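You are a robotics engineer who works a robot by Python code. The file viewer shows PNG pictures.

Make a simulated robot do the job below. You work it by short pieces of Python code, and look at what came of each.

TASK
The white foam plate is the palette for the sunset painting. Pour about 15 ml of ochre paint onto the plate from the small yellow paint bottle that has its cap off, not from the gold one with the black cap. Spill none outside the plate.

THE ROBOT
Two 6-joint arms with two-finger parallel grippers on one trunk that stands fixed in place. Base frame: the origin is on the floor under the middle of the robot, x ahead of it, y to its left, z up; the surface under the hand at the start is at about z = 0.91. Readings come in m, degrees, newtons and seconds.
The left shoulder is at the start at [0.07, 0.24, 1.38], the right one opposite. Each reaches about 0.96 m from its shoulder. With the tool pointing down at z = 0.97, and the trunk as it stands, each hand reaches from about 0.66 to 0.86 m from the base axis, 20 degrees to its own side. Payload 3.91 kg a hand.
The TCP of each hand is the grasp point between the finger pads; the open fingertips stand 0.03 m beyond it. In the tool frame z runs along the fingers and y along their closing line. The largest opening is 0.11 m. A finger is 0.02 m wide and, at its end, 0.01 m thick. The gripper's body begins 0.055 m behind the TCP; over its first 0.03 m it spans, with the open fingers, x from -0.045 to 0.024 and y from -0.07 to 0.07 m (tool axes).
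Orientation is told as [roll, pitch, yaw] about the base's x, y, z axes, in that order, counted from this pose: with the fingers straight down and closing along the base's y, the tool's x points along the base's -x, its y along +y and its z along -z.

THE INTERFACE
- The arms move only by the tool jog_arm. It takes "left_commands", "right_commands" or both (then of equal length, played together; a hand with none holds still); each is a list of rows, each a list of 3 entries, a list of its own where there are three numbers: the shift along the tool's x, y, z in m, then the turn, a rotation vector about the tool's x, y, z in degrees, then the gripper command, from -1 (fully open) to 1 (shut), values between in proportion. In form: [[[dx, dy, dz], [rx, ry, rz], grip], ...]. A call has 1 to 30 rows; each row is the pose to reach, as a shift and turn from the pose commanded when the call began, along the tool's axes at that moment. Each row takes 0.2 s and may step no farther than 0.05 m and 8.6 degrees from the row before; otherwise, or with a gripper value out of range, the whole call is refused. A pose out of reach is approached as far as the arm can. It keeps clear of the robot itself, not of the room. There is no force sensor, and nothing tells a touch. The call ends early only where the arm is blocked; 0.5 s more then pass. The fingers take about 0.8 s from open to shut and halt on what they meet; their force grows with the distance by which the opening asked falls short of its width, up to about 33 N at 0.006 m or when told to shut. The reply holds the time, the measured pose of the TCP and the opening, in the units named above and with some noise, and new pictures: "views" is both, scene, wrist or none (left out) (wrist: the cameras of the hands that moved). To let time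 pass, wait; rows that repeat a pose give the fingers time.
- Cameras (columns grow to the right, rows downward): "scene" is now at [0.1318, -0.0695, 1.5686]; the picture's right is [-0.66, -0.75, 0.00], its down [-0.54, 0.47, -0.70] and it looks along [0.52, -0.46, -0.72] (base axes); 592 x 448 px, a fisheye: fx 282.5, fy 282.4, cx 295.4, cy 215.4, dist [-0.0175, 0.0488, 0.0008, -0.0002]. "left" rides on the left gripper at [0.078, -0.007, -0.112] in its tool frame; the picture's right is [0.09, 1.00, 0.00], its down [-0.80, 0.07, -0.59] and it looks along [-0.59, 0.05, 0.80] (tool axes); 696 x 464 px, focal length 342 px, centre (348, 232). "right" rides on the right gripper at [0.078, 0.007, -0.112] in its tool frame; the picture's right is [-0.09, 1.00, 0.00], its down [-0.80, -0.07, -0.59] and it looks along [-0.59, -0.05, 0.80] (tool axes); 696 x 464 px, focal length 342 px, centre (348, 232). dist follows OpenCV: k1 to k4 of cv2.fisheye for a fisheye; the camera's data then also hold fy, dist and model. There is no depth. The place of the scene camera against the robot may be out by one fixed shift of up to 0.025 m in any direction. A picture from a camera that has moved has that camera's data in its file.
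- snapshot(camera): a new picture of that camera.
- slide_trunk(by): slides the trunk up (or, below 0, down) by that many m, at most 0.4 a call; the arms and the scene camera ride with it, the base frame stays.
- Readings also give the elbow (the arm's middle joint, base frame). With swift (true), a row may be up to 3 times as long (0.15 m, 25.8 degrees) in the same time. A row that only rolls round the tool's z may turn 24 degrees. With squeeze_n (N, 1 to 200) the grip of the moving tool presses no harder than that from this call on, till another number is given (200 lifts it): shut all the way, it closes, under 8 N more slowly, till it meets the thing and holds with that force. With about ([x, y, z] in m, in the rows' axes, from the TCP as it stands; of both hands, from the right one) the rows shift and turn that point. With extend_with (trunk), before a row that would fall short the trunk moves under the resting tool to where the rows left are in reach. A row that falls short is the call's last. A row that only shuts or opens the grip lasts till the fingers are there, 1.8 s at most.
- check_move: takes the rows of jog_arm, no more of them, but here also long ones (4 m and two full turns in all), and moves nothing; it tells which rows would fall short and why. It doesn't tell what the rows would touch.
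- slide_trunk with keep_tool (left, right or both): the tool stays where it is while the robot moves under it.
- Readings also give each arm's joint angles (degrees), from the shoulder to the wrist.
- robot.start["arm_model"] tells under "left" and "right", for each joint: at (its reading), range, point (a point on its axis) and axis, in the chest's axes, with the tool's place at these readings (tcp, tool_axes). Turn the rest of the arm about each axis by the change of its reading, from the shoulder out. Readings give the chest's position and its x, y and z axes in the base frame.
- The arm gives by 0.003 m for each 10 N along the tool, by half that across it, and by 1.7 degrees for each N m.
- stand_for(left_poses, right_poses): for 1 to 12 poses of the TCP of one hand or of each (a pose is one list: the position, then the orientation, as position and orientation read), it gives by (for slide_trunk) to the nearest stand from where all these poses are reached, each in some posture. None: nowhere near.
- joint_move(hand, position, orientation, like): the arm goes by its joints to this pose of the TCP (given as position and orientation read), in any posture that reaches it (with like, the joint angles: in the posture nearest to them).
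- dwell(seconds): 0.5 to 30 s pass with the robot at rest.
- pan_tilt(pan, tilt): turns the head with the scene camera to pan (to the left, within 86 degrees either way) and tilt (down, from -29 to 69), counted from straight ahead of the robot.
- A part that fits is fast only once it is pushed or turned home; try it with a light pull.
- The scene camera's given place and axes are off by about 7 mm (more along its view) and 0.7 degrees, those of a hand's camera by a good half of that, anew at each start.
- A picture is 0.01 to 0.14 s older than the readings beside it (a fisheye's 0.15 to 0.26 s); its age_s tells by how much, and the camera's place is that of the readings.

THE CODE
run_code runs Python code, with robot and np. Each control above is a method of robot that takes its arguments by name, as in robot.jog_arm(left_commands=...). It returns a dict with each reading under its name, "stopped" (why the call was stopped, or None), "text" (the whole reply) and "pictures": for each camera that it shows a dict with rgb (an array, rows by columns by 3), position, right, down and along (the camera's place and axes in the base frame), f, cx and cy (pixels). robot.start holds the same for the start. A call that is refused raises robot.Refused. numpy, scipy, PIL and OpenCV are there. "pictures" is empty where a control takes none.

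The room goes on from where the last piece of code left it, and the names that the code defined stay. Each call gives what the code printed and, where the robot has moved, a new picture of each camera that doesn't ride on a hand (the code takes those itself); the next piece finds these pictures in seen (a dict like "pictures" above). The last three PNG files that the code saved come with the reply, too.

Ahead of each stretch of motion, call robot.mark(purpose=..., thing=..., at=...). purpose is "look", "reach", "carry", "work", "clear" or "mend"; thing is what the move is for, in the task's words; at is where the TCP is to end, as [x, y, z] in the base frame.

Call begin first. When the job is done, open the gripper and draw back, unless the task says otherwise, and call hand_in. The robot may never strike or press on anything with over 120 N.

Request:
begin()

```text
The code runs in /workdir/runs/start0.
time_s: 0.0
left_position: [0.4499, 0.3778, 1.239]
left_orientation: [0.0, 0.1, 0.0]
left_finger_gap: 0.1099
left_joint angles: [-21.4, 143.2, 0.0, 123.0, 127.3, -44.5, 27.7]
left_elbow: [0.2087, 0.4871, 1.6797]
right_position: [0.4815, -0.4994, 1.2402]
right_orientation: [0.0, 0.0, 0.0]
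right_finger_gap: 0.11
right_joint angles: [-18.9, 125.1, 0.0, 108.2, 118.2, -61.4, 16.9]
right_elbow: [0.1652, -0.5759, 1.5946]
trunk travel left (down, up): [-0.875, 0.065]
chest position: [0.0036, -0.0013, 1.3796]
chest axes: [[1.0, 0.0, -0.0024], [0.0, 1.0, 0.0005], [0.0024, -0.0005, 1.0]]
head pan, tilt: [-41.4, 45.5]
at 0 s; pictures: scene
```

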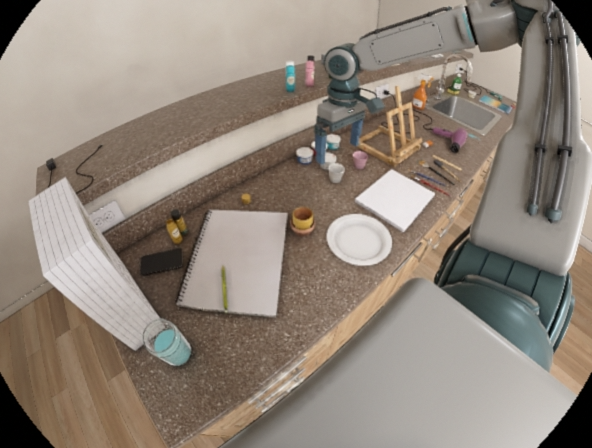

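```python
import cv2, json
from PIL import Image
print({k:v for k,v in robot.start.items() if k not in('pictures','text')})
def info(p): return {k:v for k,v in p.items() if k!='rgb'}
def save(p,name,crop=None,s=1):
    im=p['rgb'] if isinstance(p,dict) else p
    if crop: im=im[crop[1]:crop[3],crop[0]:crop[2]]
    im=cv2.resize(im,None,fx=s,fy=s,interpolation=cv2.INTER_CUBIC)
    Image.fromarray(im).save(name)
P={}
for c in ['scene','left','right']:
    r=robot.snapshot(camera=c); P[c]=r['pictures'][c]; print(info(P[c]))
save(P['scene'],'s.png',(120,130,440,330),4)
save(P['left'],'l.png',None,1.5);save(P['right'],'r.png',None,1.5)
```

```text
{'stopped': None, 'time_s': 0.0, 'left_position': [0.4499, 0.3778, 1.239], 'left_orientation': [0.0, 0.1, 0.0], 'left_finger_gap': 0.1099, 'left_joint angles': [-21.4, 143.2, 0.0, 123.0, 127.3, -44.5, 27.7], 'left_elbow': [0.2087, 0.4871, 1.6797], 'right_position': [0.4815, -0.4994, 1.2402], 'right_orientation': [0.0, 0.0, 0.0], 'right_finger_gap': 0.11, 'right_joint angles': [-18.9, 125.1, 0.0, 108.2, 118.2, -61.4, 16.9], 'right_elbow': [0.1652, -0.5759, 1.5946], 'trunk travel left (down, up)': [-0.875, 0.065], 'chest position': [0.0036, -0.0013, 1.3796], 'chest axes': [[1.0, 0.0, -0.0024], [0.0, 1.0, 0.0005], [0.0024, -0.0005, 1.0]], 'head pan, tilt': [-41.4, 45.5], 'arm_model': {'left': {'at': [-21.42, 143.16, 0.0, 123.0, 127.32, -44.51, 27.74], 'range': [[-66.0, 170.0], [-23.0, 147.0], [0.0, 0.0], [2.0, 144.0], [-164.0, 164.0], [-115.0, 115.0], [-172.0, 172.0]], 'point': [[0.0667, 0.1664, 0.0008], [0.0667, 0.2406, 0.0007], [0.1024, 0.3144, 0.0924], [0.2045, 0.4866, 0.2991], [0.2913, 0.459, 0.2258], [0.4439, 0.379, 0.0519], [0.4441, 0.3789, -0.0031]], 'axis': [[0.0, -1.0, 0.0005], [0.9318, -0.0002, -0.363], [0.0, 0.0, 0.0], [-0.2176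, 0.8001, -0.5591], [-0.6233, 0.3269, 0.7104], [-0.4654, -0.8851, -0.0011], [-0.0039, 0.0008, 1.0]], 'slides': [False, False, False, False, False, False, False], 'tcp': [0.4446, 0.3788, -0.1381], 'tool_axes': [[-1.0, 0.0, -0.0039], [0.0, 1.0, -0.0008], [0.0039, -0.0008, -1.0]]}, 'right': {'at': [-18.92, 125.09, 0.0, 108.2, 118.16, -61.37, 16.9], 'range': [[-66.0, 170.0], [-23.0, 147.0], [0.0, 0.0], [2.0, 144.0], [-164.0, 164.0], [-115.0, 115.0], [-172.0, 172.0]], 'point': [[0.0667, -0.1652, 0.0009], [0.0667, -0.2394, 0.001], [0.0895, -0.34, 0.068], [0.1616, -0.5747, 0.2178], [0.2679, -0.5609, 0.1713], [0.4739, -0.4984, 0.0548], [0.4742, -0.4984, -0.0002]], 'axis': [[0.0, -1.0, 0.0005], [-0.9467, 0.0001, 0.322], [0.0, 0.0, 0.0], [0.2635, 0.5753, 0.7744], [0.8415, 0.2554, -0.476], [0.2914, -0.9566, 0.002], [0.0039, -0.0009, -1.0]], 'slides': [False, False, False, False, False, False, False], 'tcp': [0.4747, -0.4985, -0.1352], 'tool_axes': [[-1.0, -0.0007, -0.0039], [-0.0007, 1.0, -0.0009], [0.0039, -0.0009, -1.0]]}}}
{'position': array([ 0.1318, -0.0695,  1.5686]), 'right': array([-0.6613, -0.7502,  0.0012]), 'down': array([-0.5372,  0.4724, -0.6988]), 'along': array([ 0.5236, -0.4628, -0.7153]), 'f': 282.5, 'cx': 295.4, 'cy': 215.4, 'fy': 282.4, 'dist': array([-0.0175,  0.0488,  0.0008, -0.0002]), 'model': 'fisheye', 'age_s': 0.207}
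{'position': array([0.374 , 0.3712, 1.351 ]), 'right': array([-0.0879,  0.9961, -0.    ]), 'down': array([0.8017, 0.0708, 0.5936]), 'along': array([ 0.5913,  0.0521, -0.8048]), 'f': 342.0, 'cx': 348.0, 'cy': 232.0, 'age_s': 0.044}
{'position': array([ 0.4022, -0.4931,  1.3517]), 'right': array([ 8.700e-02,  9.962e-01, -4.000e-04]), 'down': array([ 0.8021, -0.0698,  0.593 ]), 'along': array([ 0.5908, -0.0519, -0.8052]), 'f': 342.0, 'cx': 348.0, 'cy': 232.0, 'age_s': 0.037}
at 0 s; pictures: s.png, l.png, r.png
```

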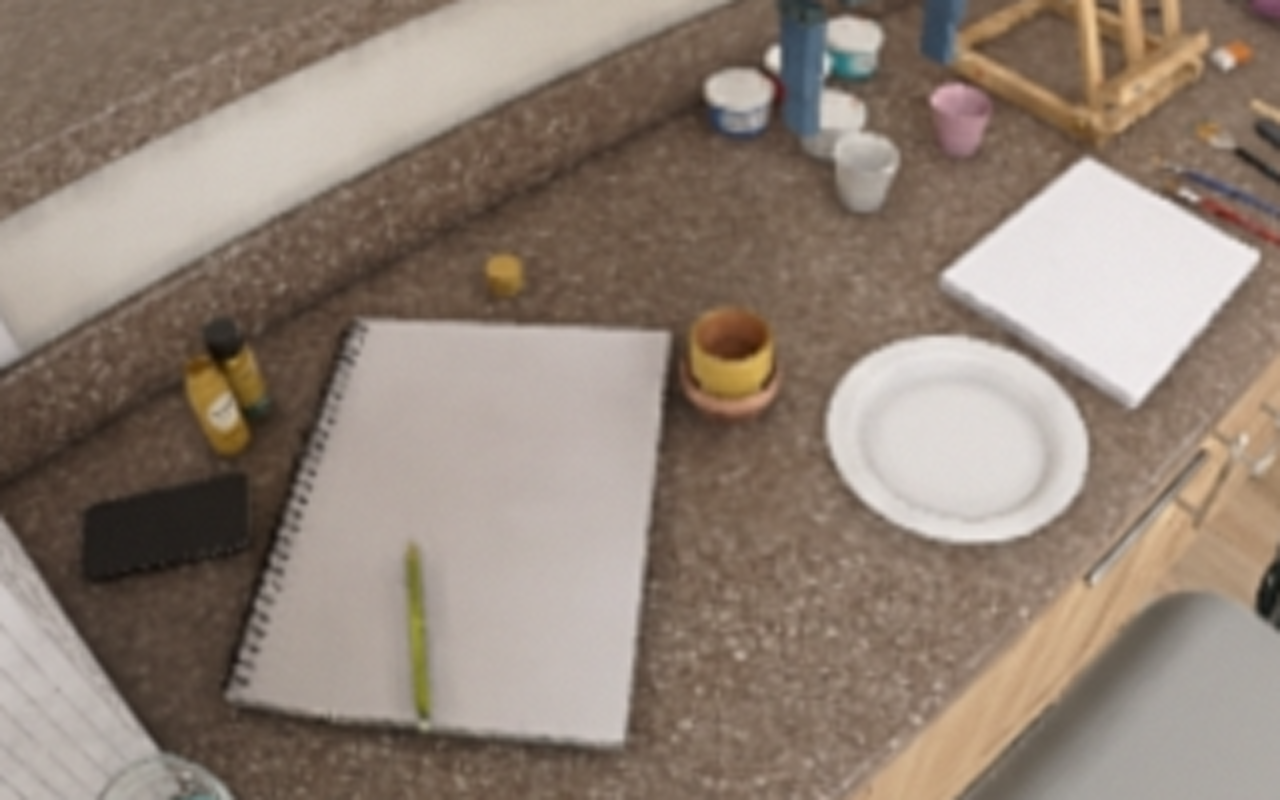

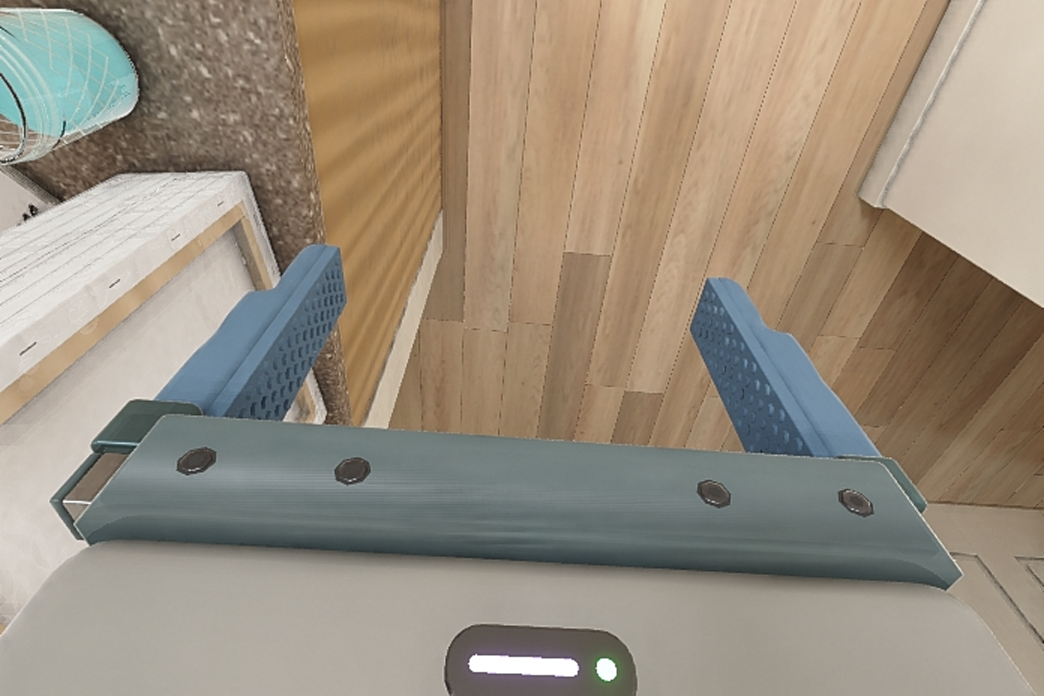

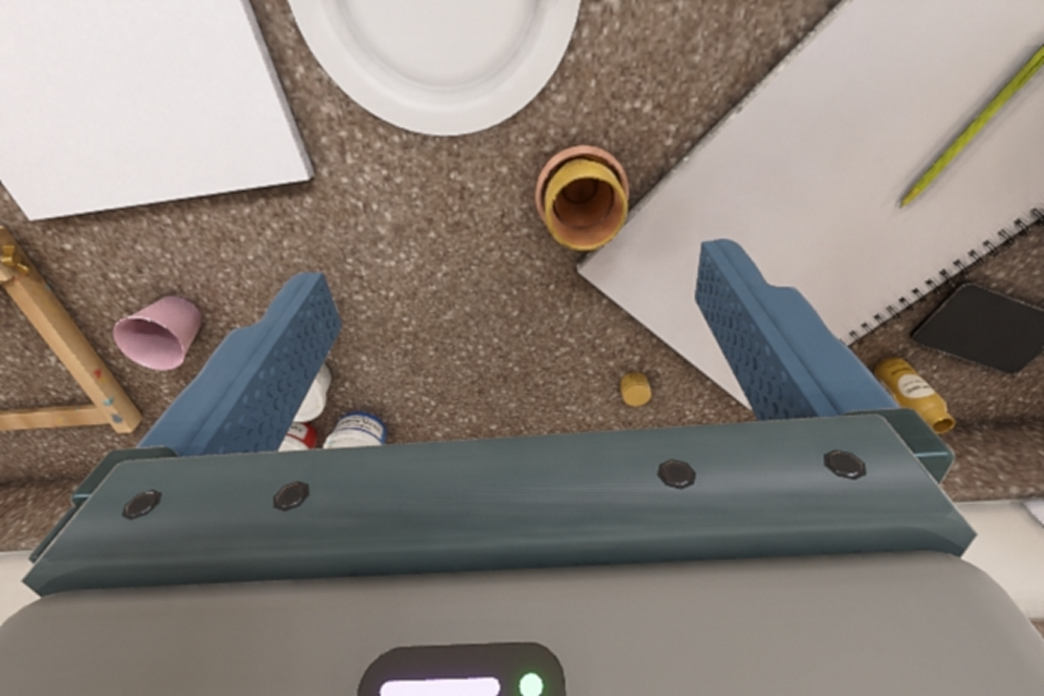

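```python
from scipy.spatial.transform import Rotation as Rot
def ray(p,u,v):
    if p.get('model')=='fisheye':
        K=np.array([[p['f'],0,p['cx']],[0,p['fy'],p['cy']],[0,0,1.]])
        x,y=cv2.fisheye.undistortPoints(np.array([[[u,v]]],float),K,np.array(p['dist'],float))[0,0]
    else: x,y=(u-p['cx'])/p['f'],(v-p['cy'])/p['f']
    d=x*np.array(p['right'])+y*np.array(p['down'])+np.array(p['along']); return d/np.linalg.norm(d)
def onz(p,u,v,z):
    d=ray(p,u,v);o=np.array(p['position']);return o+d*(z-o[2])/d[2]
def proj(p,X):
    X=np.atleast_2d(X)-np.array(p['position'])
    c=np.stack([X@p['right'],X@p['down'],X@p['along']],1)
    if p.get('model')=='fisheye':
        r=np.hypot(c[:,0],c[:,1]);t=np.arctan2(r,c[:,2]);k=p['dist']
        td=t*(1+k[0]*t**2+k[1]*t**4+k[2]*t**6+k[3]*t**8)
        return np.stack([p['cx']+p['f']*td*c[:,0]/r,p['cy']+p['fy']*td*c[:,1]/r],1)
    return np.stack([p['cx']+p['f']*c[:,0]/c[:,2],p['cy']+p['f']*c[:,1]/c[:,2]],1)
def tri(obs):
    A=np.zeros((3,3));b=np.zeros(3);L=[]
    for p,u,v in obs:
        d=ray(p,u,v);o=np.array(p['position']);M=np.eye(3)-np.outer(d,d);A+=M;b+=M@o;L.append((M,o))
    X=np.linalg.solve(A,b);return X.round(4),[round(np.linalg.norm(M@(X-o)),4) for M,o in L]
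S=P['scene'];Rr=P['right']
def s4(u,v):return (120+(u+.5)/4-.5,130+(v+.5)/4-.5)
def r15(u,v):return ((u+.5)/1.5-.5,(v+.5)/1.5-.5)
for n,a,b in [('book corner',(670,332),(580,265)),('pen tip',(412,543),(903,205)),('cap top',(505,268),(636,393)),('canvas',(943,278),(308,178)),('canvas2',(1088,158),(30,218)),('mouth',(198,366),(944,425)),('pot',(731,336),(586,206)),('phone',(247,476),(913,335))]:
    print(n,tri([(S,*s4(*a)),(Rr,*r15(*b))]))
for n,a in [('bottle base',(231,440)),('gold base',(257,408)),('plate',(957,438)),('plate l',(826,430)),('plate r',(1088,445)),('wall',(10,482)),('wall',(300,310)),('wall',(560,175)),('edge',(860,790)),('edge',(1270,365))]:
    print(n,onz(S,*s4(*a),0.91).round(3))
save(S,'s.png',(150,195,210,255),14);save(Rr,'r.png',(560,215,660,305),9)
```

```text
book corner (array([ 0.6137, -0.4609,  0.946 ]), [np.float64(0.0001), np.float64(0.0001)])
pen tip (array([ 0.5795, -0.1992,  0.9456]), [np.float64(0.0029), np.float64(0.0029)])
cap top (array([ 0.7645, -0.4062,  0.947 ]), [np.float64(0.0022), np.float64(0.0022)])
canvas (array([ 0.5188, -0.6775,  0.9392]), [np.float64(0.0024), np.float64(0.0024)])
canvas2 (array([ 0.529 , -0.9151,  0.9477]), [np.float64(0.0031), np.float64(0.0031)])
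mouth (array([ 0.7656, -0.1396,  1.0143]), [np.float64(0.0033), np.float64(0.0033)])
pot (array([ 0.5419, -0.4594,  0.9965]), [np.float64(0.0008), np.float64(0.0008)])
phone (array([ 0.7229, -0.1335,  0.9325]), [np.float64(0.0035), np.float64(0.0035)])
bottle base [ 0.782 -0.141  0.91 ]
gold base [ 0.798 -0.174  0.91 ]
plate [ 0.409 -0.575  0.91 ]
plate l [ 0.483 -0.505  0.91 ]
plate r [ 0.332 -0.648  0.91 ]
wall [0.871 0.04  0.91 ]
wall [ 0.878 -0.257  0.91 ]
wall [ 0.876 -0.542  0.91 ]
edge [ 0.262 -0.314  0.91 ]
edge [ 0.266 -0.85   0.91 ]
at 0 s; pictures: s.png, r.png
```

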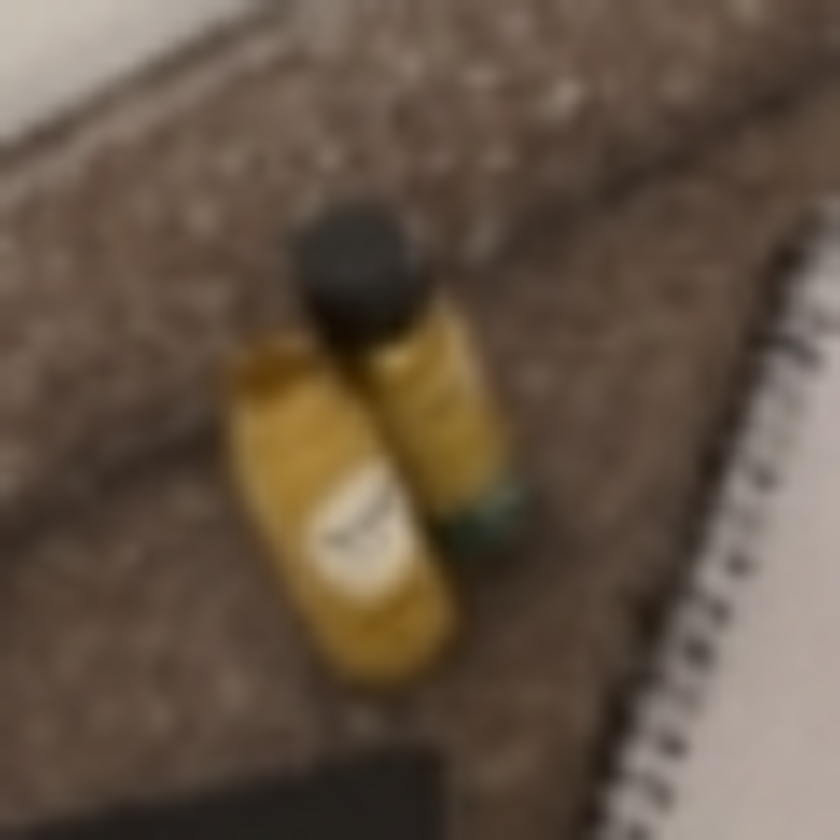

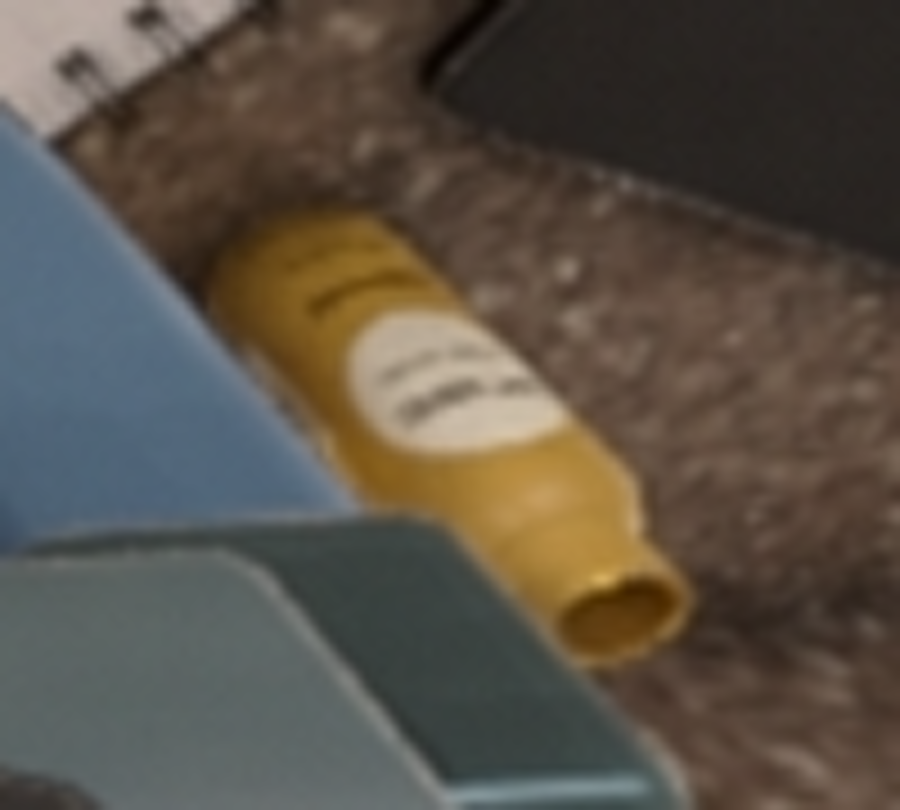

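```python
from scipy.optimize import least_squares
AM=robot.start['arm_model']
CH=np.array(robot.start['chest position']);CA=np.array(robot.start['chest axes']).T
R0=np.diag([-1.,1,-1])
def ori2R(o): return Rot.from_euler('xyz',o,degrees=True).as_matrix()@R0
def R2ori(R): return Rot.from_matrix(R@R0.T).as_euler('xyz',degrees=True)
def fk(q,h='right',pts=False):
    m=AM[h];R=np.eye(3);t=np.zeros(3);PP=[]
    for i in range(7):
        p=np.array(m['point'][i]);PP.append(CH+CA@(R@p+t))
        a=np.array(m['axis'][i])
        if not a.any(): continue
        Ri=Rot.from_rotvec(a/np.linalg.norm(a)*np.radians(q[i]-m['at'][i])).as_matrix()
        t=t+R@(p-Ri@p);R=R@Ri
    X=CH+CA@(R@np.array(m['tcp'])+t);RR=CA@R@np.array(m['tool_axes']).T
    return (X,RR,PP) if pts else (X,RR)
IDX=[0,1,3,4,5,6]
def ik(X,R,q0,h='right',lim=True):
    rg=np.array(AM[h]['range'])[IDX]
    def f(z):
        q=np.zeros(7);q[IDX]=z;x,r=fk(q,h)
        return np.r_[(x-X)*5,Rot.from_matrix(r@R.T).as_rotvec()]
    z0=np.clip(np.array(q0,float)[IDX],rg[:,0]+1e-3,rg[:,1]-1e-3)
    s=least_squares(f,z0,bounds=(rg[:,0],rg[:,1]),x_scale=50,max_nfev=60)
    q=np.zeros(7);q[IDX]=s.x;return q,np.linalg.norm(s.fun)
def iks(X,R,h='right',n=14):
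    rg=np.array(AM[h]['range']);out=[];rs=np.random.RandomState(0)
    for i in range(n):
        q,e=ik(X,R,rs.uniform(rg[:,0],rg[:,1]),h)
        if e<2e-3 and not any(np.abs(q-o).max()<2 for o in out): out.append(q)
    return out
def graspR(az,pit,top=True):
    a,p=np.radians([az,pit]);z=np.array([np.cos(a)*np.cos(p),np.sin(a)*np.cos(p),-np.sin(p)])
    x=np.array([np.cos(a)*np.sin(p),np.sin(a)*np.sin(p),np.cos(p)])*(1 if top else -1)
    return np.stack([x,np.cross(z,x),z],1)
np.set_printoptions(suppress=True,precision=4,linewidth=150)
for az in(-20,-40,-60):
  for pit in (25,45):
    for top in (True,False):
        R=graspR(az,pit,top);X=np.array([.77,-.14,.97])-0.015*R[:,2]
        print(az,pit,top,[q.round(0).tolist() for q in iks(X,R,n=8)])
def avg(c,n=8):
    ps=[robot.snapshot(camera=c)['pictures'][c] for i in range(n)]
    p=dict(ps[0]);p['rgb']=np.mean([x['rgb'] for x in ps],0).round().astype(np.uint8)
    for k in('position','right','down','along'):p[k]=np.mean([x[k] for x in ps],0)
    return p
S=avg('scene');Rr=avg('right')
save(S,'s.png',(20,130,260,380),4)
```

```text
-20 25 True [[23.0, -18.0, 0.0, 74.0, 127.0, 41.0, 40.0], [23.0, -18.0, 0.0, 74.0, -53.0, -41.0, -140.0]]
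-20 25 False [[23.0, -18.0, 0.0, 74.0, -53.0, -41.0, 40.0]]
-20 45 True [[30.0, -16.0, 0.0, 74.0, 146.0, 63.0, 27.0], [29.0, -16.0, 0.0, 74.0, -34.0, -63.0, -153.0]]
-20 45 False [[29.0, -16.0, 0.0, 74.0, -34.0, -63.0, 27.0]]
-40 25 True [[29.0, -22.0, 0.0, 62.0, 104.0, 56.0, 68.0], [29.0, -22.0, 0.0, 62.0, -76.0, -56.0, -112.0]]
-40 25 False [[29.0, -22.0, 0.0, 62.0, -76.0, -56.0, 68.0]]
-40 45 True [[34.0, -19.0, 0.0, 64.0, 130.0, 70.0, 52.0], [34.0, -19.0, 0.0, 64.0, -50.0, -70.0, -128.0]]
-40 45 False [[34.0, -19.0, 0.0, 64.0, -50.0, -70.0, 52.0]]
-60 25 True [[42.0, -22.0, 0.0, 41.0, -82.0, -76.0, -91.0], [42.0, -22.0, 0.0, 41.0, 98.0, 76.0, 89.0]]
-60 25 False [[42.0, -22.0, 0.0, 41.0, -82.0, -76.0, 89.0]]
-60 45 True [[43.0, -20.0, 0.0, 49.0, 122.0, 81.0, 75.0], [43.0, -20.0, 0.0, 49.0, -58.0, -81.0, -105.0]]
-60 45 False [[43.0, -20.0, 0.0, 49.0, -58.0, -81.0, 75.0]]
at 0 s; pictures: s.png
```

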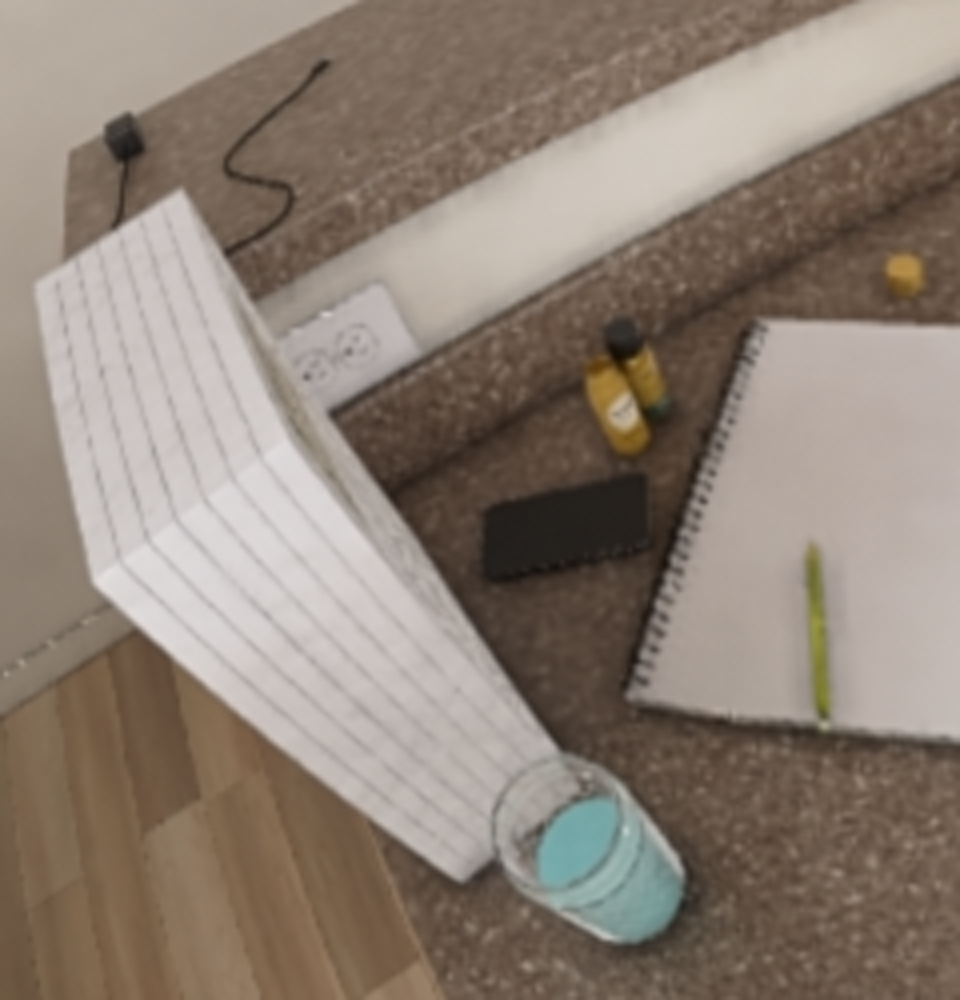

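```python
def sc(u,v):return (20+(u+.5)/4-.5,130+(v+.5)/4-.5)
for n,a,z in [('jar base',(630,888),.915),('jar top',(566,832),1.03),('jar top',(566,832),1.05),('canvas foot',(462,882),.915),('canvas foot r',(556,750),.915),('canvas top',(103,583),1.215),('canvas top r',(280,445),1.215),('canvas top far r',(182,190),1.215),('canvas top far l',(36,287),1.215),('ybase',(629,436),.92),('gbase',(654,403),.92)]:
    print(n,onz(S,*sc(*a),z))
for z in (1.0,1.01,1.02,1.03): print(z,onz(S,170,220.8,z),onz(S,175.3,212.6,z))
L=avg('left')
print('canvas foot',tri([(S,*sc(462,882)),(L,*r15(246,172))]))
print(onz(L,*r15(246,172),.91),onz(L,*r15(120,175),.91),onz(L,*r15(90,75),.91))
# own fingers in the scene picture
X,R=fk(robot.start['right_joint angles'])
im=cv2.resize(S['rgb'][90:190,290:390],None,fx=9,fy=9,interpolation=cv2.INTER_CUBIC)
for sy in(-1,1):
  for yy in(.055,.065):
    for xx in(-.01,.01):
        uv=proj(S,X+R@np.array([xx,sy*yy,.03]))[0];cv2.circle(im,(int((uv[0]-290+.5)*9),int((uv[1]-90+.5)*9)),3,(255,0,0),-1)
save(im,'s.png')
for dz in (0,.06):
 for az in(-25,-35,-45):
  for pit in (30,40):
    R=graspR(az,pit);X=np.array([.77,-.14,.97-dz])-0.015*R[:,2]
    q,e=ik(X,R,[29,-16,0,74,130,63,27]);pp=fk(q,pts=True)[2]
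    print(dz,az,pit,q.round(0),round(e,4),(pp[3]+[0,0,dz]).round(3),(pp[5]+[0,0,dz]).round(3))
```

```text
jar base [0.453  0.0287 0.915 ]
jar top [0.4439 0.0263 1.03  ]
jar top [0.4323 0.0227 1.05  ]
canvas foot [0.5208 0.1253 0.915 ]
canvas foot r [0.5671 0.0258 0.915 ]
canvas top [0.581  0.1548 1.215 ]
canvas top r [0.6009 0.0447 1.215 ]
canvas top far r [0.9136 0.0758 1.215 ]
canvas top far l [0.8935 0.1953 1.215 ]
ybase [ 0.7766 -0.1407  0.92  ]
gbase [ 0.7948 -0.173   0.92  ]
1.0 [ 0.7763 -0.144   1.    ] [ 0.7973 -0.1719  1.    ]
1.01 [ 0.7649 -0.1427  1.01  ] [ 0.7856 -0.1701  1.01  ]
1.02 [ 0.7536 -0.1414  1.02  ] [ 0.7739 -0.1683  1.02  ]
1.03 [ 0.7423 -0.1401  1.03  ] [ 0.7622 -0.1665  1.03  ]
canvas foot (array([0.5419, 0.1351, 0.8816]), [np.float64(0.0011), np.float64(0.0011)])
[0.5328 0.1488 0.91  ] [0.5449 0.0409 0.91  ] [0.4678 0.0467 0.91  ]
0 -25 30 [ 25. -19.   0.  73. 126.  49.  42.] 0.0 [ 0.253 -0.107  1.038] [ 0.609 -0.065  1.073]
0 -25 40 [ 28. -18.   0.  73. 137.  59.  35.] 0.0 [ 0.274 -0.113  1.047] [ 0.628 -0.074  1.102]
0 -35 30 [ 28. -21.   0.  67. 115.  55.  56.] 0.0 [ 0.269 -0.095  1.052] [ 0.625 -0.038  1.073]
0 -35 40 [ 31. -20.   0.  67. 128.  63.  48.] 0.0 [ 0.287 -0.103  1.06 ] [ 0.641 -0.05   1.102]
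0 -45 30 [ 33. -22.   0.  59. 108.  63.  68.] 0.0 [ 0.292 -0.089  1.07 ] [ 0.645 -0.014  1.072]
0 -45 40 [ 35. -21.   0.  61. 121.  69.  60.] 0.0 [ 0.306 -0.097  1.077] [ 0.659 -0.029  1.102]
0.06 -25 30 [ 25. -17.   0.  64. 121.  43.  52.] 0.0 [ 0.253 -0.118  1.094] [ 0.609 -0.065  1.073]
0.06 -25 40 [ 28. -17.   0.  64. 134.  52.  42.] 0.0 [ 0.271 -0.123  1.102] [ 0.628 -0.074  1.102]
0.06 -35 30 [ 28. -19.   0.  57. 111.  51.  66.] 0.0 [ 0.273 -0.107  1.109] [ 0.625 -0.038  1.072]
0.06 -35 40 [ 31. -18.   0.  59. 125.  57.  56.] 0.0 [ 0.287 -0.113  1.116] [ 0.641 -0.05   1.102]
0.06 -45 30 [ 33. -20.   0.  49. 105.  59.  79.] 0.0 [ 0.299 -0.101  1.13 ] [ 0.645 -0.014  1.072]
0.06 -45 40 [ 35. -19.   0.  51. 119.  64.  69.] 0.0 [ 0.309 -0.107  1.134] [ 0.659 -0.029  1.102]
at 0 s; pictures: s.png
```

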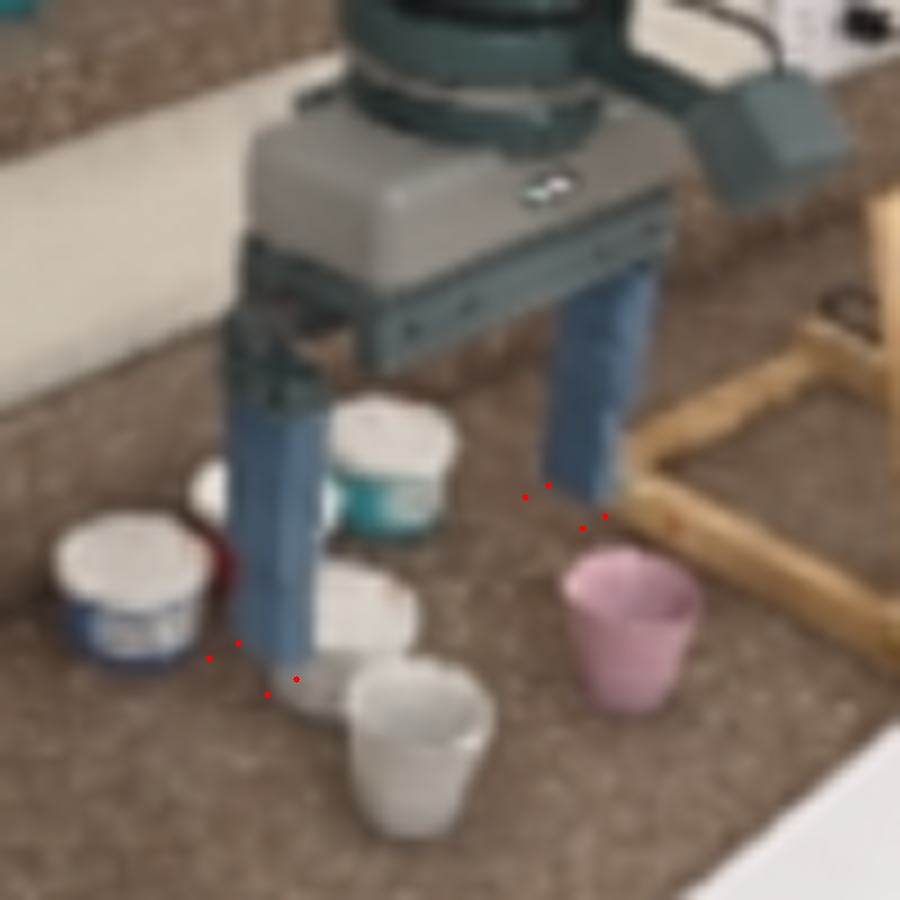

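```python
qs=np.array(robot.start['right_joint angles'])
for X,az,pit in [([.70,-.16,1.10],-25,35),([.71,-.17,1.10],-25,35),([.72,-.16,1.09],-25,35),([.72,-.18,1.10],-30,35),([.70,-.19,1.11],-20,35),([.73,-.125,1.02],-30,35),([.73,-.125,1.05],-30,35)]:
    R=graspR(az,pit);q,e=ik(np.array(X),R,[29,-16,0,74,130,63,27]);pp=fk(q,pts=True)[2]
    print(X,az,q.round(0),round(e,4),pp[3].round(3),pp[5].round(3))
def cam(X,R):
    return dict(position=X+R@np.array([.078,.007,-.112]),right=R@np.array([-.087,.996,0]),down=R@np.array([-.802,-.07,-.593]),along=R@np.array([-.591,-.052,.805]),f=342,cx=348,cy=232)
X=np.array([.70,-.18,1.10]);R=graspR(-20,35);q,e=ik(X,R,[29,-16,0,74,130,63,27]);print(q,e,R2ori(R))
print(proj(cam(X,R),[[.775,-.135,.91],[.775,-.135,1.0],[.793,-.168,.91],[.793,-.168,1.01]]))
for s in np.linspace(0,1,11):
    x,r,pp=fk(qs+(q-qs)*s,pts=True);print(round(s,1),x.round(3),r[:,2].round(2),pp[3].round(3),pp[5].round(3))
print(robot.stand_for(right_poses=[list(X)+list(R2ori(R))])['text'])
```

```text
[0.7, -0.16, 1.1] -25 [ 24. -23.   0.  98. 137.  69.  20.] 0.0 [ 0.24  -0.083  1.041] [ 0.559 -0.094  1.209]
[0.71, -0.17, 1.1] -25 [ 25. -20.   0.  96. 139.  69.  21.] 0.0 [ 0.25  -0.097  1.041] [ 0.569 -0.104  1.209]
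[0.72, -0.16, 1.09] -25 [ 26. -21.   0.  93. 138.  67.  23.] 0.0 [ 0.254 -0.094  1.044] [ 0.579 -0.094  1.199]
[0.72, -0.18, 1.1] -30 [ 27. -20.   0.  93. 135.  70.  26.] 0.0 [ 0.264 -0.103  1.046] [ 0.585 -0.102  1.209]
[0.7, -0.19, 1.11] -20 [ 24. -17.   0. 101. 147.  71.  14.] 0.0 [ 0.247 -0.122  1.03 ] [ 0.554 -0.137  1.219]
[0.73, -0.125, 1.02] -30 [ 25. -23.   0.  81. 127.  60.  38.] 0.0133 [ 0.247 -0.081  1.046] [ 0.596 -0.05   1.129]
[0.73, -0.125, 1.05] -30 [ 26. -23.   0.  84. 130.  64.  34.] 0.0436 [ 0.256 -0.081  1.051] [ 0.599 -0.057  1.159]
[ 23.0755 -18.1676   0.     100.2977 145.9191  69.499   14.4997] 4.688443961915556e-15 [  0.  55. 160.]
[[290.182  241.6107]
 [261.9899 206.2137]
 [314.6051 213.2521]
 [292.2817 162.9529]]
0.0 [ 0.478 -0.5    1.243] [ 0. -0. -1.] [ 0.166 -0.576  1.597] [ 0.478 -0.5    1.433]
0.1 [ 0.514 -0.484  1.225] [ 0.3   0.3  -0.91] [ 0.127 -0.624  1.516] [ 0.457 -0.541  1.397]
0.2 [ 0.552 -0.473  1.224] [ 0.58  0.48 -0.65] [ 0.098 -0.648  1.422] [ 0.441 -0.565  1.349]
0.3 [ 0.587 -0.473  1.233] [ 0.8   0.51 -0.33] [ 0.084 -0.647  1.322] [ 0.435 -0.569  1.294]
0.4 [ 0.615 -0.481  1.237] [ 0.93  0.37 -0.01] [ 0.085 -0.62   1.225] [ 0.438 -0.552  1.24 ]
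0.5 [ 0.636 -0.49   1.229] [0.97 0.13 0.2 ] [ 0.099 -0.57   1.137] [ 0.451 -0.514  1.191]
0.6 [ 0.654 -0.487  1.203] [ 0.96 -0.15  0.25] [ 0.125 -0.499  1.066] [ 0.472 -0.459  1.155]
0.7 [ 0.671 -0.46   1.165] [ 0.91 -0.38  0.15] [ 0.158 -0.413  1.018] [ 0.497 -0.388  1.136]
0.8 [ 0.687 -0.4    1.125] [ 0.87 -0.5  -0.06] [ 0.192 -0.315  0.995] [ 0.523 -0.305  1.138]
0.9 [ 0.7   -0.304  1.099] [ 0.82 -0.46 -0.33] [ 0.222 -0.213  1.   ] [ 0.543 -0.216  1.162]
1.0 [ 0.7  -0.18  1.1 ] [ 0.77 -0.28 -0.57] [ 0.241 -0.113  1.03 ] [ 0.554 -0.127  1.209]
by: -0.3
at 0 s; pictures: scene
```

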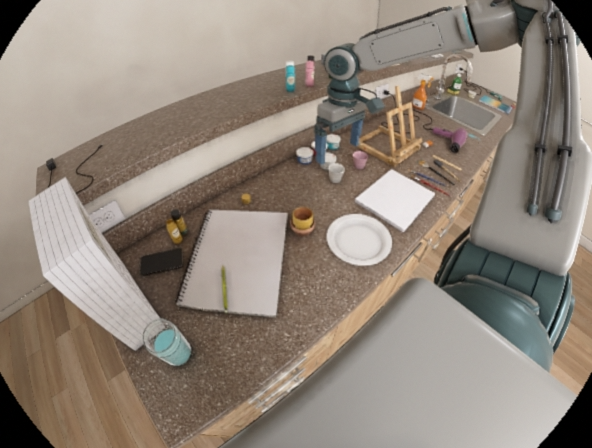

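```python
def pose(X,R):return [float(v) for v in list(X)+list(R2ori(R))]
B=np.array([.775,-.135,.96])
for az in (20,0,-10,-20,-30,-40):
  row=[]
  for pit in (20,35,50,65):
    R=graspR(az,pit);X=B-0.015*R[:,2]
    r=robot.stand_for(right_poses=[pose(X,R)]);q,e=ik(X,R,[29,-16,0,74,130,63,27])
    row.append((pit,r.get('by'),round(q[1])))
  print(az,row)
for az in (-20,-40,-60):
  row=[]
  for pit in (20,35,50,65):
    R=graspR(az,pit);X=B-0.015*R[:,2]
    r=robot.stand_for(left_poses=[pose(X,R)]);row.append((pit,r.get('by')))
  print('left',az,row)
Xc=np.array(robot.start['right_position']);Rc=ori2R(robot.start['right_orientation'])
def rowto(X0,Ra,X,R,g):return [[float(v) for v in Ra.T@(X-X0)],[float(v) for v in Rot.from_matrix(Ra.T@R).as_rotvec(degrees=True)],float(g)]
R=graspR(-30,35);X=B-0.015*R[:,2]
print(robot.check_move(right_commands=[rowto(Xc,Rc,X,R,-1)])['text'])
R=graspR(-20,35);X=np.array([.70,-.18,1.10])
print(robot.check_move(right_commands=[rowto(Xc,Rc,X,R,-1)])['text'])
```

```text
20 [(20, -0.1, -12), (35, -0.1, -13), (50, -0.1, -13), (65, -0.2, -13)]
0 [(20, 0.0, -12), (35, -0.3, -12), (50, -0.7, -12), (65, None, -12)]
-10 [(20, -0.5, -15), (35, -0.3, -15), (50, -0.1, -14), (65, -0.2, -12)]
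-20 [(20, -0.5, -18), (35, -0.4, -18), (50, -0.1, -16), (65, -0.2, -13)]
-30 [(20, -0.6, -20), (35, -0.5, -20), (50, -0.2, -17), (65, -0.2, -14)]
-40 [(20, -0.7, -22), (35, -0.5, -21), (50, -0.3, -18), (65, -0.2, -15)]
left -20 [(20, None), (35, None), (50, None), (65, None)]
left -40 [(20, -0.7), (35, None), (50, None), (65, None)]
left -60 [(20, -0.4), (35, -0.4), (50, -0.5), (65, None)]
right hand would fall short: row 1 (row 1: joint 2 at its end (1 is at the shoulder); short by 0.464 m and 132.0 degrees; the last pose is in reach with the trunk moved by -0.45 m; with extend_with the robot looks for a place from which the rows are in reach)
right hand would fall short: row 1 (row 1: joint 2 at its end (1 is at the shoulder); short by 0.344 m and 136.0 degrees; the last pose is in reach with the trunk moved by -0.25 m; with extend_with the robot looks for a place from which the rows are in reach)
at 0 s; pictures: scene
```

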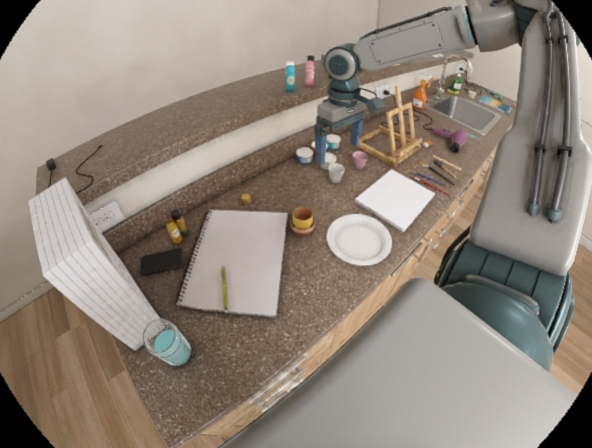

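```python
import time
t=time.time()
for q1 in (15,20,25,30,35,40,50):
    row=[]
    for q2 in (-6,-9,-12,-14,-16,-18,-20,-22):
        X,R=fk([q1,q2,0,70,130,60,40]);row.append(robot.stand_for(right_poses=[pose(X,R)]).get('by'))
    print(q1,row)
print(time.time()-t)
```

```text
15 [-0.1, -0.1, -0.5, None, None, None, None, None]
20 [-0.1, -0.1, -0.4, -0.5, -0.5, None, None, None]
25 [-0.1, -0.1, -0.1, -0.3, -0.4, -0.5, -0.6, -0.6]
30 [-0.1, -0.1, -0.1, -0.1, -0.3, -0.3, -0.4, -0.5]
35 [-0.2, -0.2, -0.2, -0.2, -0.2, -0.2, -0.3, -0.4]
40 [-0.2, -0.2, -0.1, -0.1, -0.1, -0.1, -0.2, -0.3]
50 [0.0, 0.0, 0.0, 0.0, 0.0, 0.0, 0.0, -0.1]
7.626627445220947
at 0 s; pictures: scene
```

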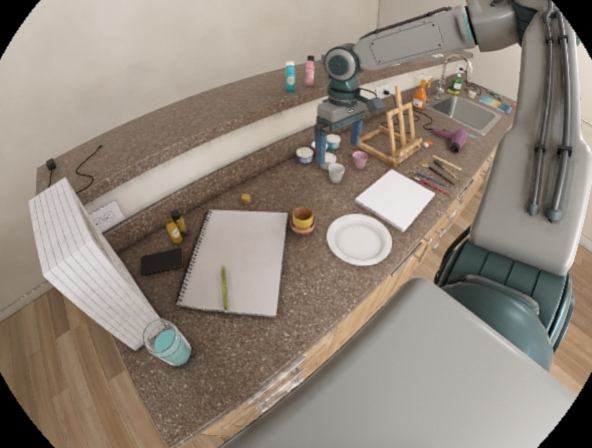

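```python
for w in ([130,60,40],[-50,-60,40],[90,30,0],[0,-50,0],[0,10,0]):
  print(w)
  for q1 in (20,30,40):
    row=[]
    for q2 in (45,30,15,5,0,-6,-12,-16,-20):
        X,R=fk([q1,q2,0,70]+w);row.append(robot.stand_for(right_poses=[pose(X,R)]).get('by'))
    print(' ',q1,row)
for q in ([35,-6,0,70,130,60,40],[30,15,0,70,130,60,40],[28,-14,0,75,140,60,30]):
    X,R=fk(q);print(X,robot.check_move(right_commands=[rowto(Xc,Rc,X,R,-1)])['text'])
```

```text
[130, 60, 40]
  20 [-0.2, -0.1, -0.1, -0.1, -0.1, -0.1, -0.4, -0.5, None]
  30 [-0.1, -0.2, -0.1, -0.1, -0.1, -0.1, -0.1, -0.3, -0.4]
  40 [0.0, -0.1, -0.1, -0.2, -0.2, -0.2, -0.1, -0.1, -0.2]
[-50, -60, 40]
  20 [-0.2, -0.1, -0.1, -0.1, -0.1, -0.1, -0.4, -0.5, None]
  30 [-0.1, -0.2, -0.1, -0.1, -0.1, -0.1, -0.1, -0.3, -0.4]
  40 [0.0, -0.1, -0.1, -0.2, -0.2, -0.2, -0.1, -0.1, -0.2]
[90, 30, 0]
  20 [-0.2, -0.1, -0.1, -0.1, -0.1, -0.1, -0.4, -0.5, -0.7]
  30 [-0.1, -0.2, -0.1, -0.1, -0.1, -0.1, -0.1, -0.3, -0.4]
  40 [0.0, -0.1, -0.1, -0.2, -0.2, -0.2, -0.1, -0.1, -0.2]
[0, -50, 0]
  20 [-0.2, -0.1, -0.1, -0.1, -0.1, -0.1, -0.4, -0.5, -0.8]
  30 [-0.1, -0.2, -0.1, -0.1, -0.1, -0.1, -0.1, -0.3, -0.4]
  40 [0.0, -0.1, -0.1, -0.2, -0.2, -0.2, -0.1, -0.1, -0.2]
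[0, 10, 0]
  20 [-0.2, -0.1, -0.1, -0.1, -0.1, -0.1, -0.4, -0.5, -0.7]
  30 [-0.1, -0.2, -0.1, -0.1, -0.1, -0.1, -0.1, -0.3, -0.4]
  40 [0.0, -0.1, -0.1, -0.2, -0.2, -0.2, -0.1, -0.1, -0.2]
[ 0.7991 -0.2946  1.0445] right hand would fall short: row 1 (row 1: joint 2 at its end (1 is at the shoulder); short by 0.36 m and 130.0 degrees; another posture of the arm reaches the last pose; with extend_with the robot looks for a place from which the rows are in reach)
[ 0.7344 -0.5394  1.0388] right hand would fall short: row 1 (row 1: joint 2 at its end (1 is at the shoulder); short by 0.253 m and 120.0 degrees; another posture of the arm reaches the last pose; with extend_with the robot looks for a place from which the rows are in reach)
[ 0.7591 -0.1815  0.9827] right hand would fall short: row 1 (row 1: joint 2 at its end (1 is at the shoulder); short by 0.417 m and 135.0 degrees; another posture of the arm reaches the last pose; with extend_with the robot looks for a place from which the rows are in reach)
at 0 s; pictures: scene
```

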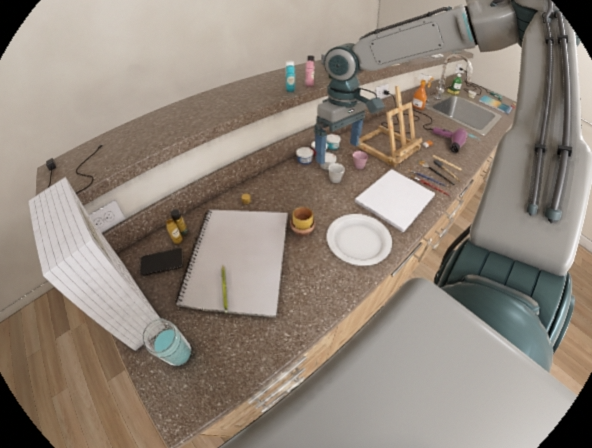

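```python
import re
def reach(X,R):
    t=robot.check_move(right_commands=[rowto(Xc,Rc,X,R,-1)])['text']
    if 'another posture' in t: return 'ok'
    m=re.search(r'trunk moved by (-?[\d.]+)',t)
    return m.group(1) if m else ('OK' if 'fall short' not in t else 'no')
t=time.time()
for q1 in (20,24,28,32,36):
    print(q1,[(q2,reach(*fk([q1,q2,0,70,130,60,40]))) for q2 in (-10,-12,-14,-16,-18,-20)])
for az in (0,-10,-20,-30,-40):
  row=[]
  for pit in (25,35,45,55,65):
    R=graspR(az,pit);X=B-0.015*R[:,2];q,e=ik(X,R,[29,-16,0,74,130,63,27])
    row.append((pit,reach(X,R),round(q[0]),round(q[1])))
  print(az,row)
print(time.time()-t)
```

```text
20 [(-10, 'ok'), (-12, 'ok'), (-14, '-0.45'), (-16, '-0.5'), (-18, 'no'), (-20, 'no')]
24 [(-10, 'ok'), (-12, 'ok'), (-14, '-0.35'), (-16, '-0.4'), (-18, '-0.45'), (-20, '-0.55')]
28 [(-10, 'ok'), (-12, 'ok'), (-14, 'ok'), (-16, '-0.3'), (-18, '-0.4'), (-20, '-0.45')]
32 [(-10, 'ok'), (-12, 'ok'), (-14, 'ok'), (-16, '0.05'), (-18, '-0.3'), (-20, '-0.35')]
36 [(-10, 'ok'), (-12, 'ok'), (-14, 'ok'), (-16, 'ok'), (-18, '-0.15'), (-20, '-0.25')]
0 [(25, '0.05', 21, -12), (35, '0.05', 24, -12), (45, '-0.75', 28, -13), (55, '-0.7', 33, -12), (65, 'no', 38, -12)]
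-10 [(25, '-0.4', 22, -15), (35, '-0.3', 25, -15), (45, 'ok', 29, -14), (55, 'ok', 33, -13), (65, 'ok', 39, -12)]
-20 [(25, '-0.45', 23, -18), (35, '-0.4', 26, -18), (45, '-0.25', 30, -17), (55, 'ok', 35, -15), (65, 'ok', 40, -13)]
-30 [(25, '-0.6', 26, -20), (35, '-0.45', 29, -20), (45, '-0.3', 32, -18), (55, 'ok', 36, -16), (65, 'ok', 41, -14)]
-40 [(25, '-0.6', 30, -21), (35, '-0.5', 32, -21), (45, '-0.35', 35, -19), (55, 'ok', 39, -17), (65, 'ok', 43, -15)]
17.28499436378479
at 0 s; pictures: scene
```

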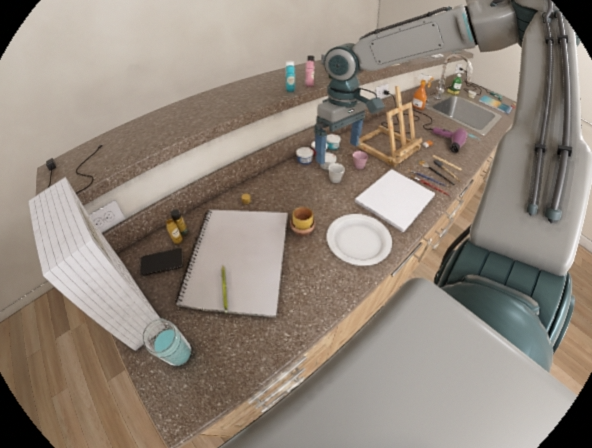

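```python
lim={}
for q1 in (22,26,30,34,38):
    lo,hi=-10.,-20.
    for i in range(5):
        m=(lo+hi)/2
        if reach(*fk([q1,m,0,70,140,60,30]))=='ok': lo=m
        else: hi=m
    lim[q1]=lo
print(lim)
def margin(q): return q[1]-np.interp(q[0],list(lim),list(lim.values()))
TZ=0.06
for az in (0,-5,-10,-15,-20,-25,-30):
  row=[]
  for pit in (25,35,45,50,55):
    R=graspR(az,pit);o=[]
    for up in (0,.05):
        X=B-0.02*R[:,2]+[0,0,up-TZ];q,e=ik(X,R,[29,-16,0,74,130,63,27]);o.append(round(margin(q),1) if e<1e-3 else None)
    row.append((pit,*[float(v) if v is not None else v for v in o]))
  print(az,row)
```

```text
{22: -12.1875, 26: -13.125, 30: -14.6875, 34: -16.25, 38: -17.5}
0 [(25, 1.2, None), (35, None, None), (45, None, None), (50, None, None), (55, None, None)]
-5 [(25, -0.5, -1.6), (35, -0.2, -1.1), (45, 1.2, 0.6), (50, 2.4, 1.9), (55, 3.7, 3.4)]
-10 [(25, -2.0, -3.2), (35, -1.5, -2.5), (45, 0.2, -0.5), (50, 1.5, 0.9), (55, 2.9, 2.5)]
-15 [(25, -3.4, -4.7), (35, -2.6, -3.7), (45, -0.7, -1.4), (50, 0.7, 0.1), (55, 2.3, 1.8)]
-20 [(25, -4.4, -5.9), (35, -3.5, -4.7), (45, -1.3, -2.2), (50, 0.1, -0.6), (55, 1.8, 1.2)]
-25 [(25, -5.1, -6.8), (35, -4.1, -5.4), (45, -1.7, -2.7), (50, -0.2, -1.0), (55, 1.4, 0.7)]
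-30 [(25, -5.5, -7.3), (35, -4.3, -5.7), (45, -2.0, -3.0), (50, -0.4, -1.3), (55, 1.2, 0.4)]
at 0 s; pictures: scene
```

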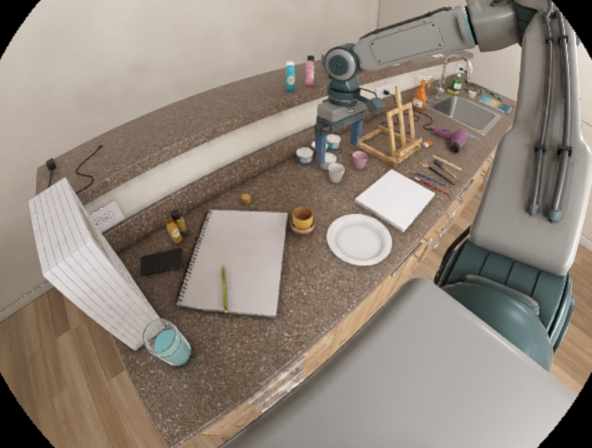

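```python
X=np.array([.74,-.175,1.11]);R=graspR(-25,55)
q,e=ik(X-[0,0,TZ],R,[29,-16,0,74,130,63,27]);print(q,e,margin(q))
print(proj(cam(X,R),[[.775,-.135,.91],[.775,-.135,1.0],[.793,-.168,.91],[.793,-.168,1.01]]))
for s in np.linspace(0,1,11):
    x,r,pp=fk(qs+(q-qs)*s,pts=True);print(round(s,1),(x+[0,0,TZ]).round(3),r[:,2].round(2),(pp[3]+[0,0,TZ]).round(3),(pp[5]+[0,0,TZ]).round(3))
assert margin(q)>0.5
robot.mark(purpose='reach',thing='small yellow paint bottle with its cap off',at=[float(v) for v in X])
r=robot.slide_trunk(by=TZ);print(r['text'])
r=robot.joint_move(hand='right',position=[float(v) for v in X],orientation=[float(v) for v in R2ori(R)],like=[float(v) for v in q]);print(r['text'])
V1=avg('right');save(V1,'r.png',None,1.6)
```

```text
[ 34.2394 -13.4924   0.      82.1579 152.3642  84.8371  24.0936] 4.383024221748172e-10 2.832464687923169
[[305.4789 212.0838]
 [283.9459 208.0759]
 [325.6127 179.7511]
 [308.977  161.452 ]]
0.0 [ 0.478 -0.5    1.303] [ 0. -0. -1.] [ 0.166 -0.576  1.657] [ 0.478 -0.5    1.493]
0.1 [ 0.528 -0.495  1.301] [ 0.36  0.29 -0.89] [ 0.125 -0.623  1.58 ] [ 0.46  -0.551  1.47 ]
0.2 [ 0.577 -0.505  1.317] [ 0.68  0.43 -0.6 ] [ 0.098 -0.647  1.49 ] [ 0.448 -0.586  1.431]
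0.3 [ 0.615 -0.531  1.334] [ 0.89  0.38 -0.24] [ 0.088 -0.648  1.393] [ 0.445 -0.603  1.38 ]
0.4 [ 0.642 -0.565  1.336] [0.98 0.17 0.06] [ 0.096 -0.625  1.299] [ 0.455 -0.598  1.324]
0.5 [ 0.661 -0.593  1.311] [ 0.97 -0.13  0.22] [ 0.121 -0.58   1.215] [ 0.477 -0.569  1.27 ]
0.6 [ 0.68  -0.596  1.261] [ 0.89 -0.41  0.18] [ 0.158 -0.515  1.148] [ 0.51  -0.517  1.226]
0.7 [ 0.702 -0.557  1.196] [ 0.8  -0.6  -0.02] [ 0.203 -0.434  1.103] [ 0.55  -0.443  1.199]
0.8 [ 0.727 -0.469  1.137] [ 0.72 -0.63 -0.31] [ 0.248 -0.341  1.084] [ 0.591 -0.35   1.195]
0.9 [ 0.744 -0.337  1.104] [ 0.63 -0.49 -0.6 ] [ 0.286 -0.243  1.091] [ 0.624 -0.244  1.217]
1.0 [ 0.74  -0.175  1.11 ] [ 0.52 -0.24 -0.82] [ 0.311 -0.145  1.122] [ 0.641 -0.129  1.266]
time_s: 1.5
left_position: [0.4515, 0.3775, 1.2979]
left_orientation: [0.0, 0.2, 0.0]
left_finger_gap: 0.1099
left_joint angles: [-21.5, 143.2, 0.0, 122.9, 127.4, -44.5, 27.7]
left_elbow: [0.2079, 0.4887, 1.7399]
right_position: [0.4809, -0.5001, 1.2998]
right_orientation: [0.0, 0.2, 0.0]
right_finger_gap: 0.11
right_joint angles: [-19.1, 125.2, 0.0, 108.1, 118.3, -61.3, 16.8]
right_elbow: [0.1692, -0.5754, 1.659]
trunk travel left (down, up): [-0.935, 0.005]
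chest position: [0.0043, -0.0008, 1.44]
chest axes: [[1.0, 0.0, -0.003], [0.0, 1.0, 0.0005], [0.003, -0.0005, 1.0]]
head pan, tilt: [-41.4, 45.5]
time_s: 8.7
left_position: [0.4517, 0.3793, 1.2991]
left_orientation: [-0.1, 0.2, 0.0]
left_finger_gap: 0.1099
left_joint angles: [-21.8, 143.1, 0.0, 123.2, 126.9, -44.1, 28.1]
left_elbow: [0.212, 0.4868, 1.74]
right_position: [0.7393, -0.1754, 1.1091]
right_orientation: [0.5, 35.1, 155.1]
right_finger_gap: 0.11
right_joint angles: [33.7, -13.4, 0.0, 82.9, 152.2, 85.0, 23.9]
right_elbow: [0.31, -0.1476, 1.1242]
trunk travel left (down, up): [-0.935, 0.005]
chest position: [0.0044, 0.0024, 1.4425]
chest axes: [[1.0, 0.0, -0.003], [0.0, 1.0, -0.0012], [0.003, 0.0012, 1.0]]
head pan, tilt: [-41.4, 45.5]
at 9 s; pictures: scene, r.png
```

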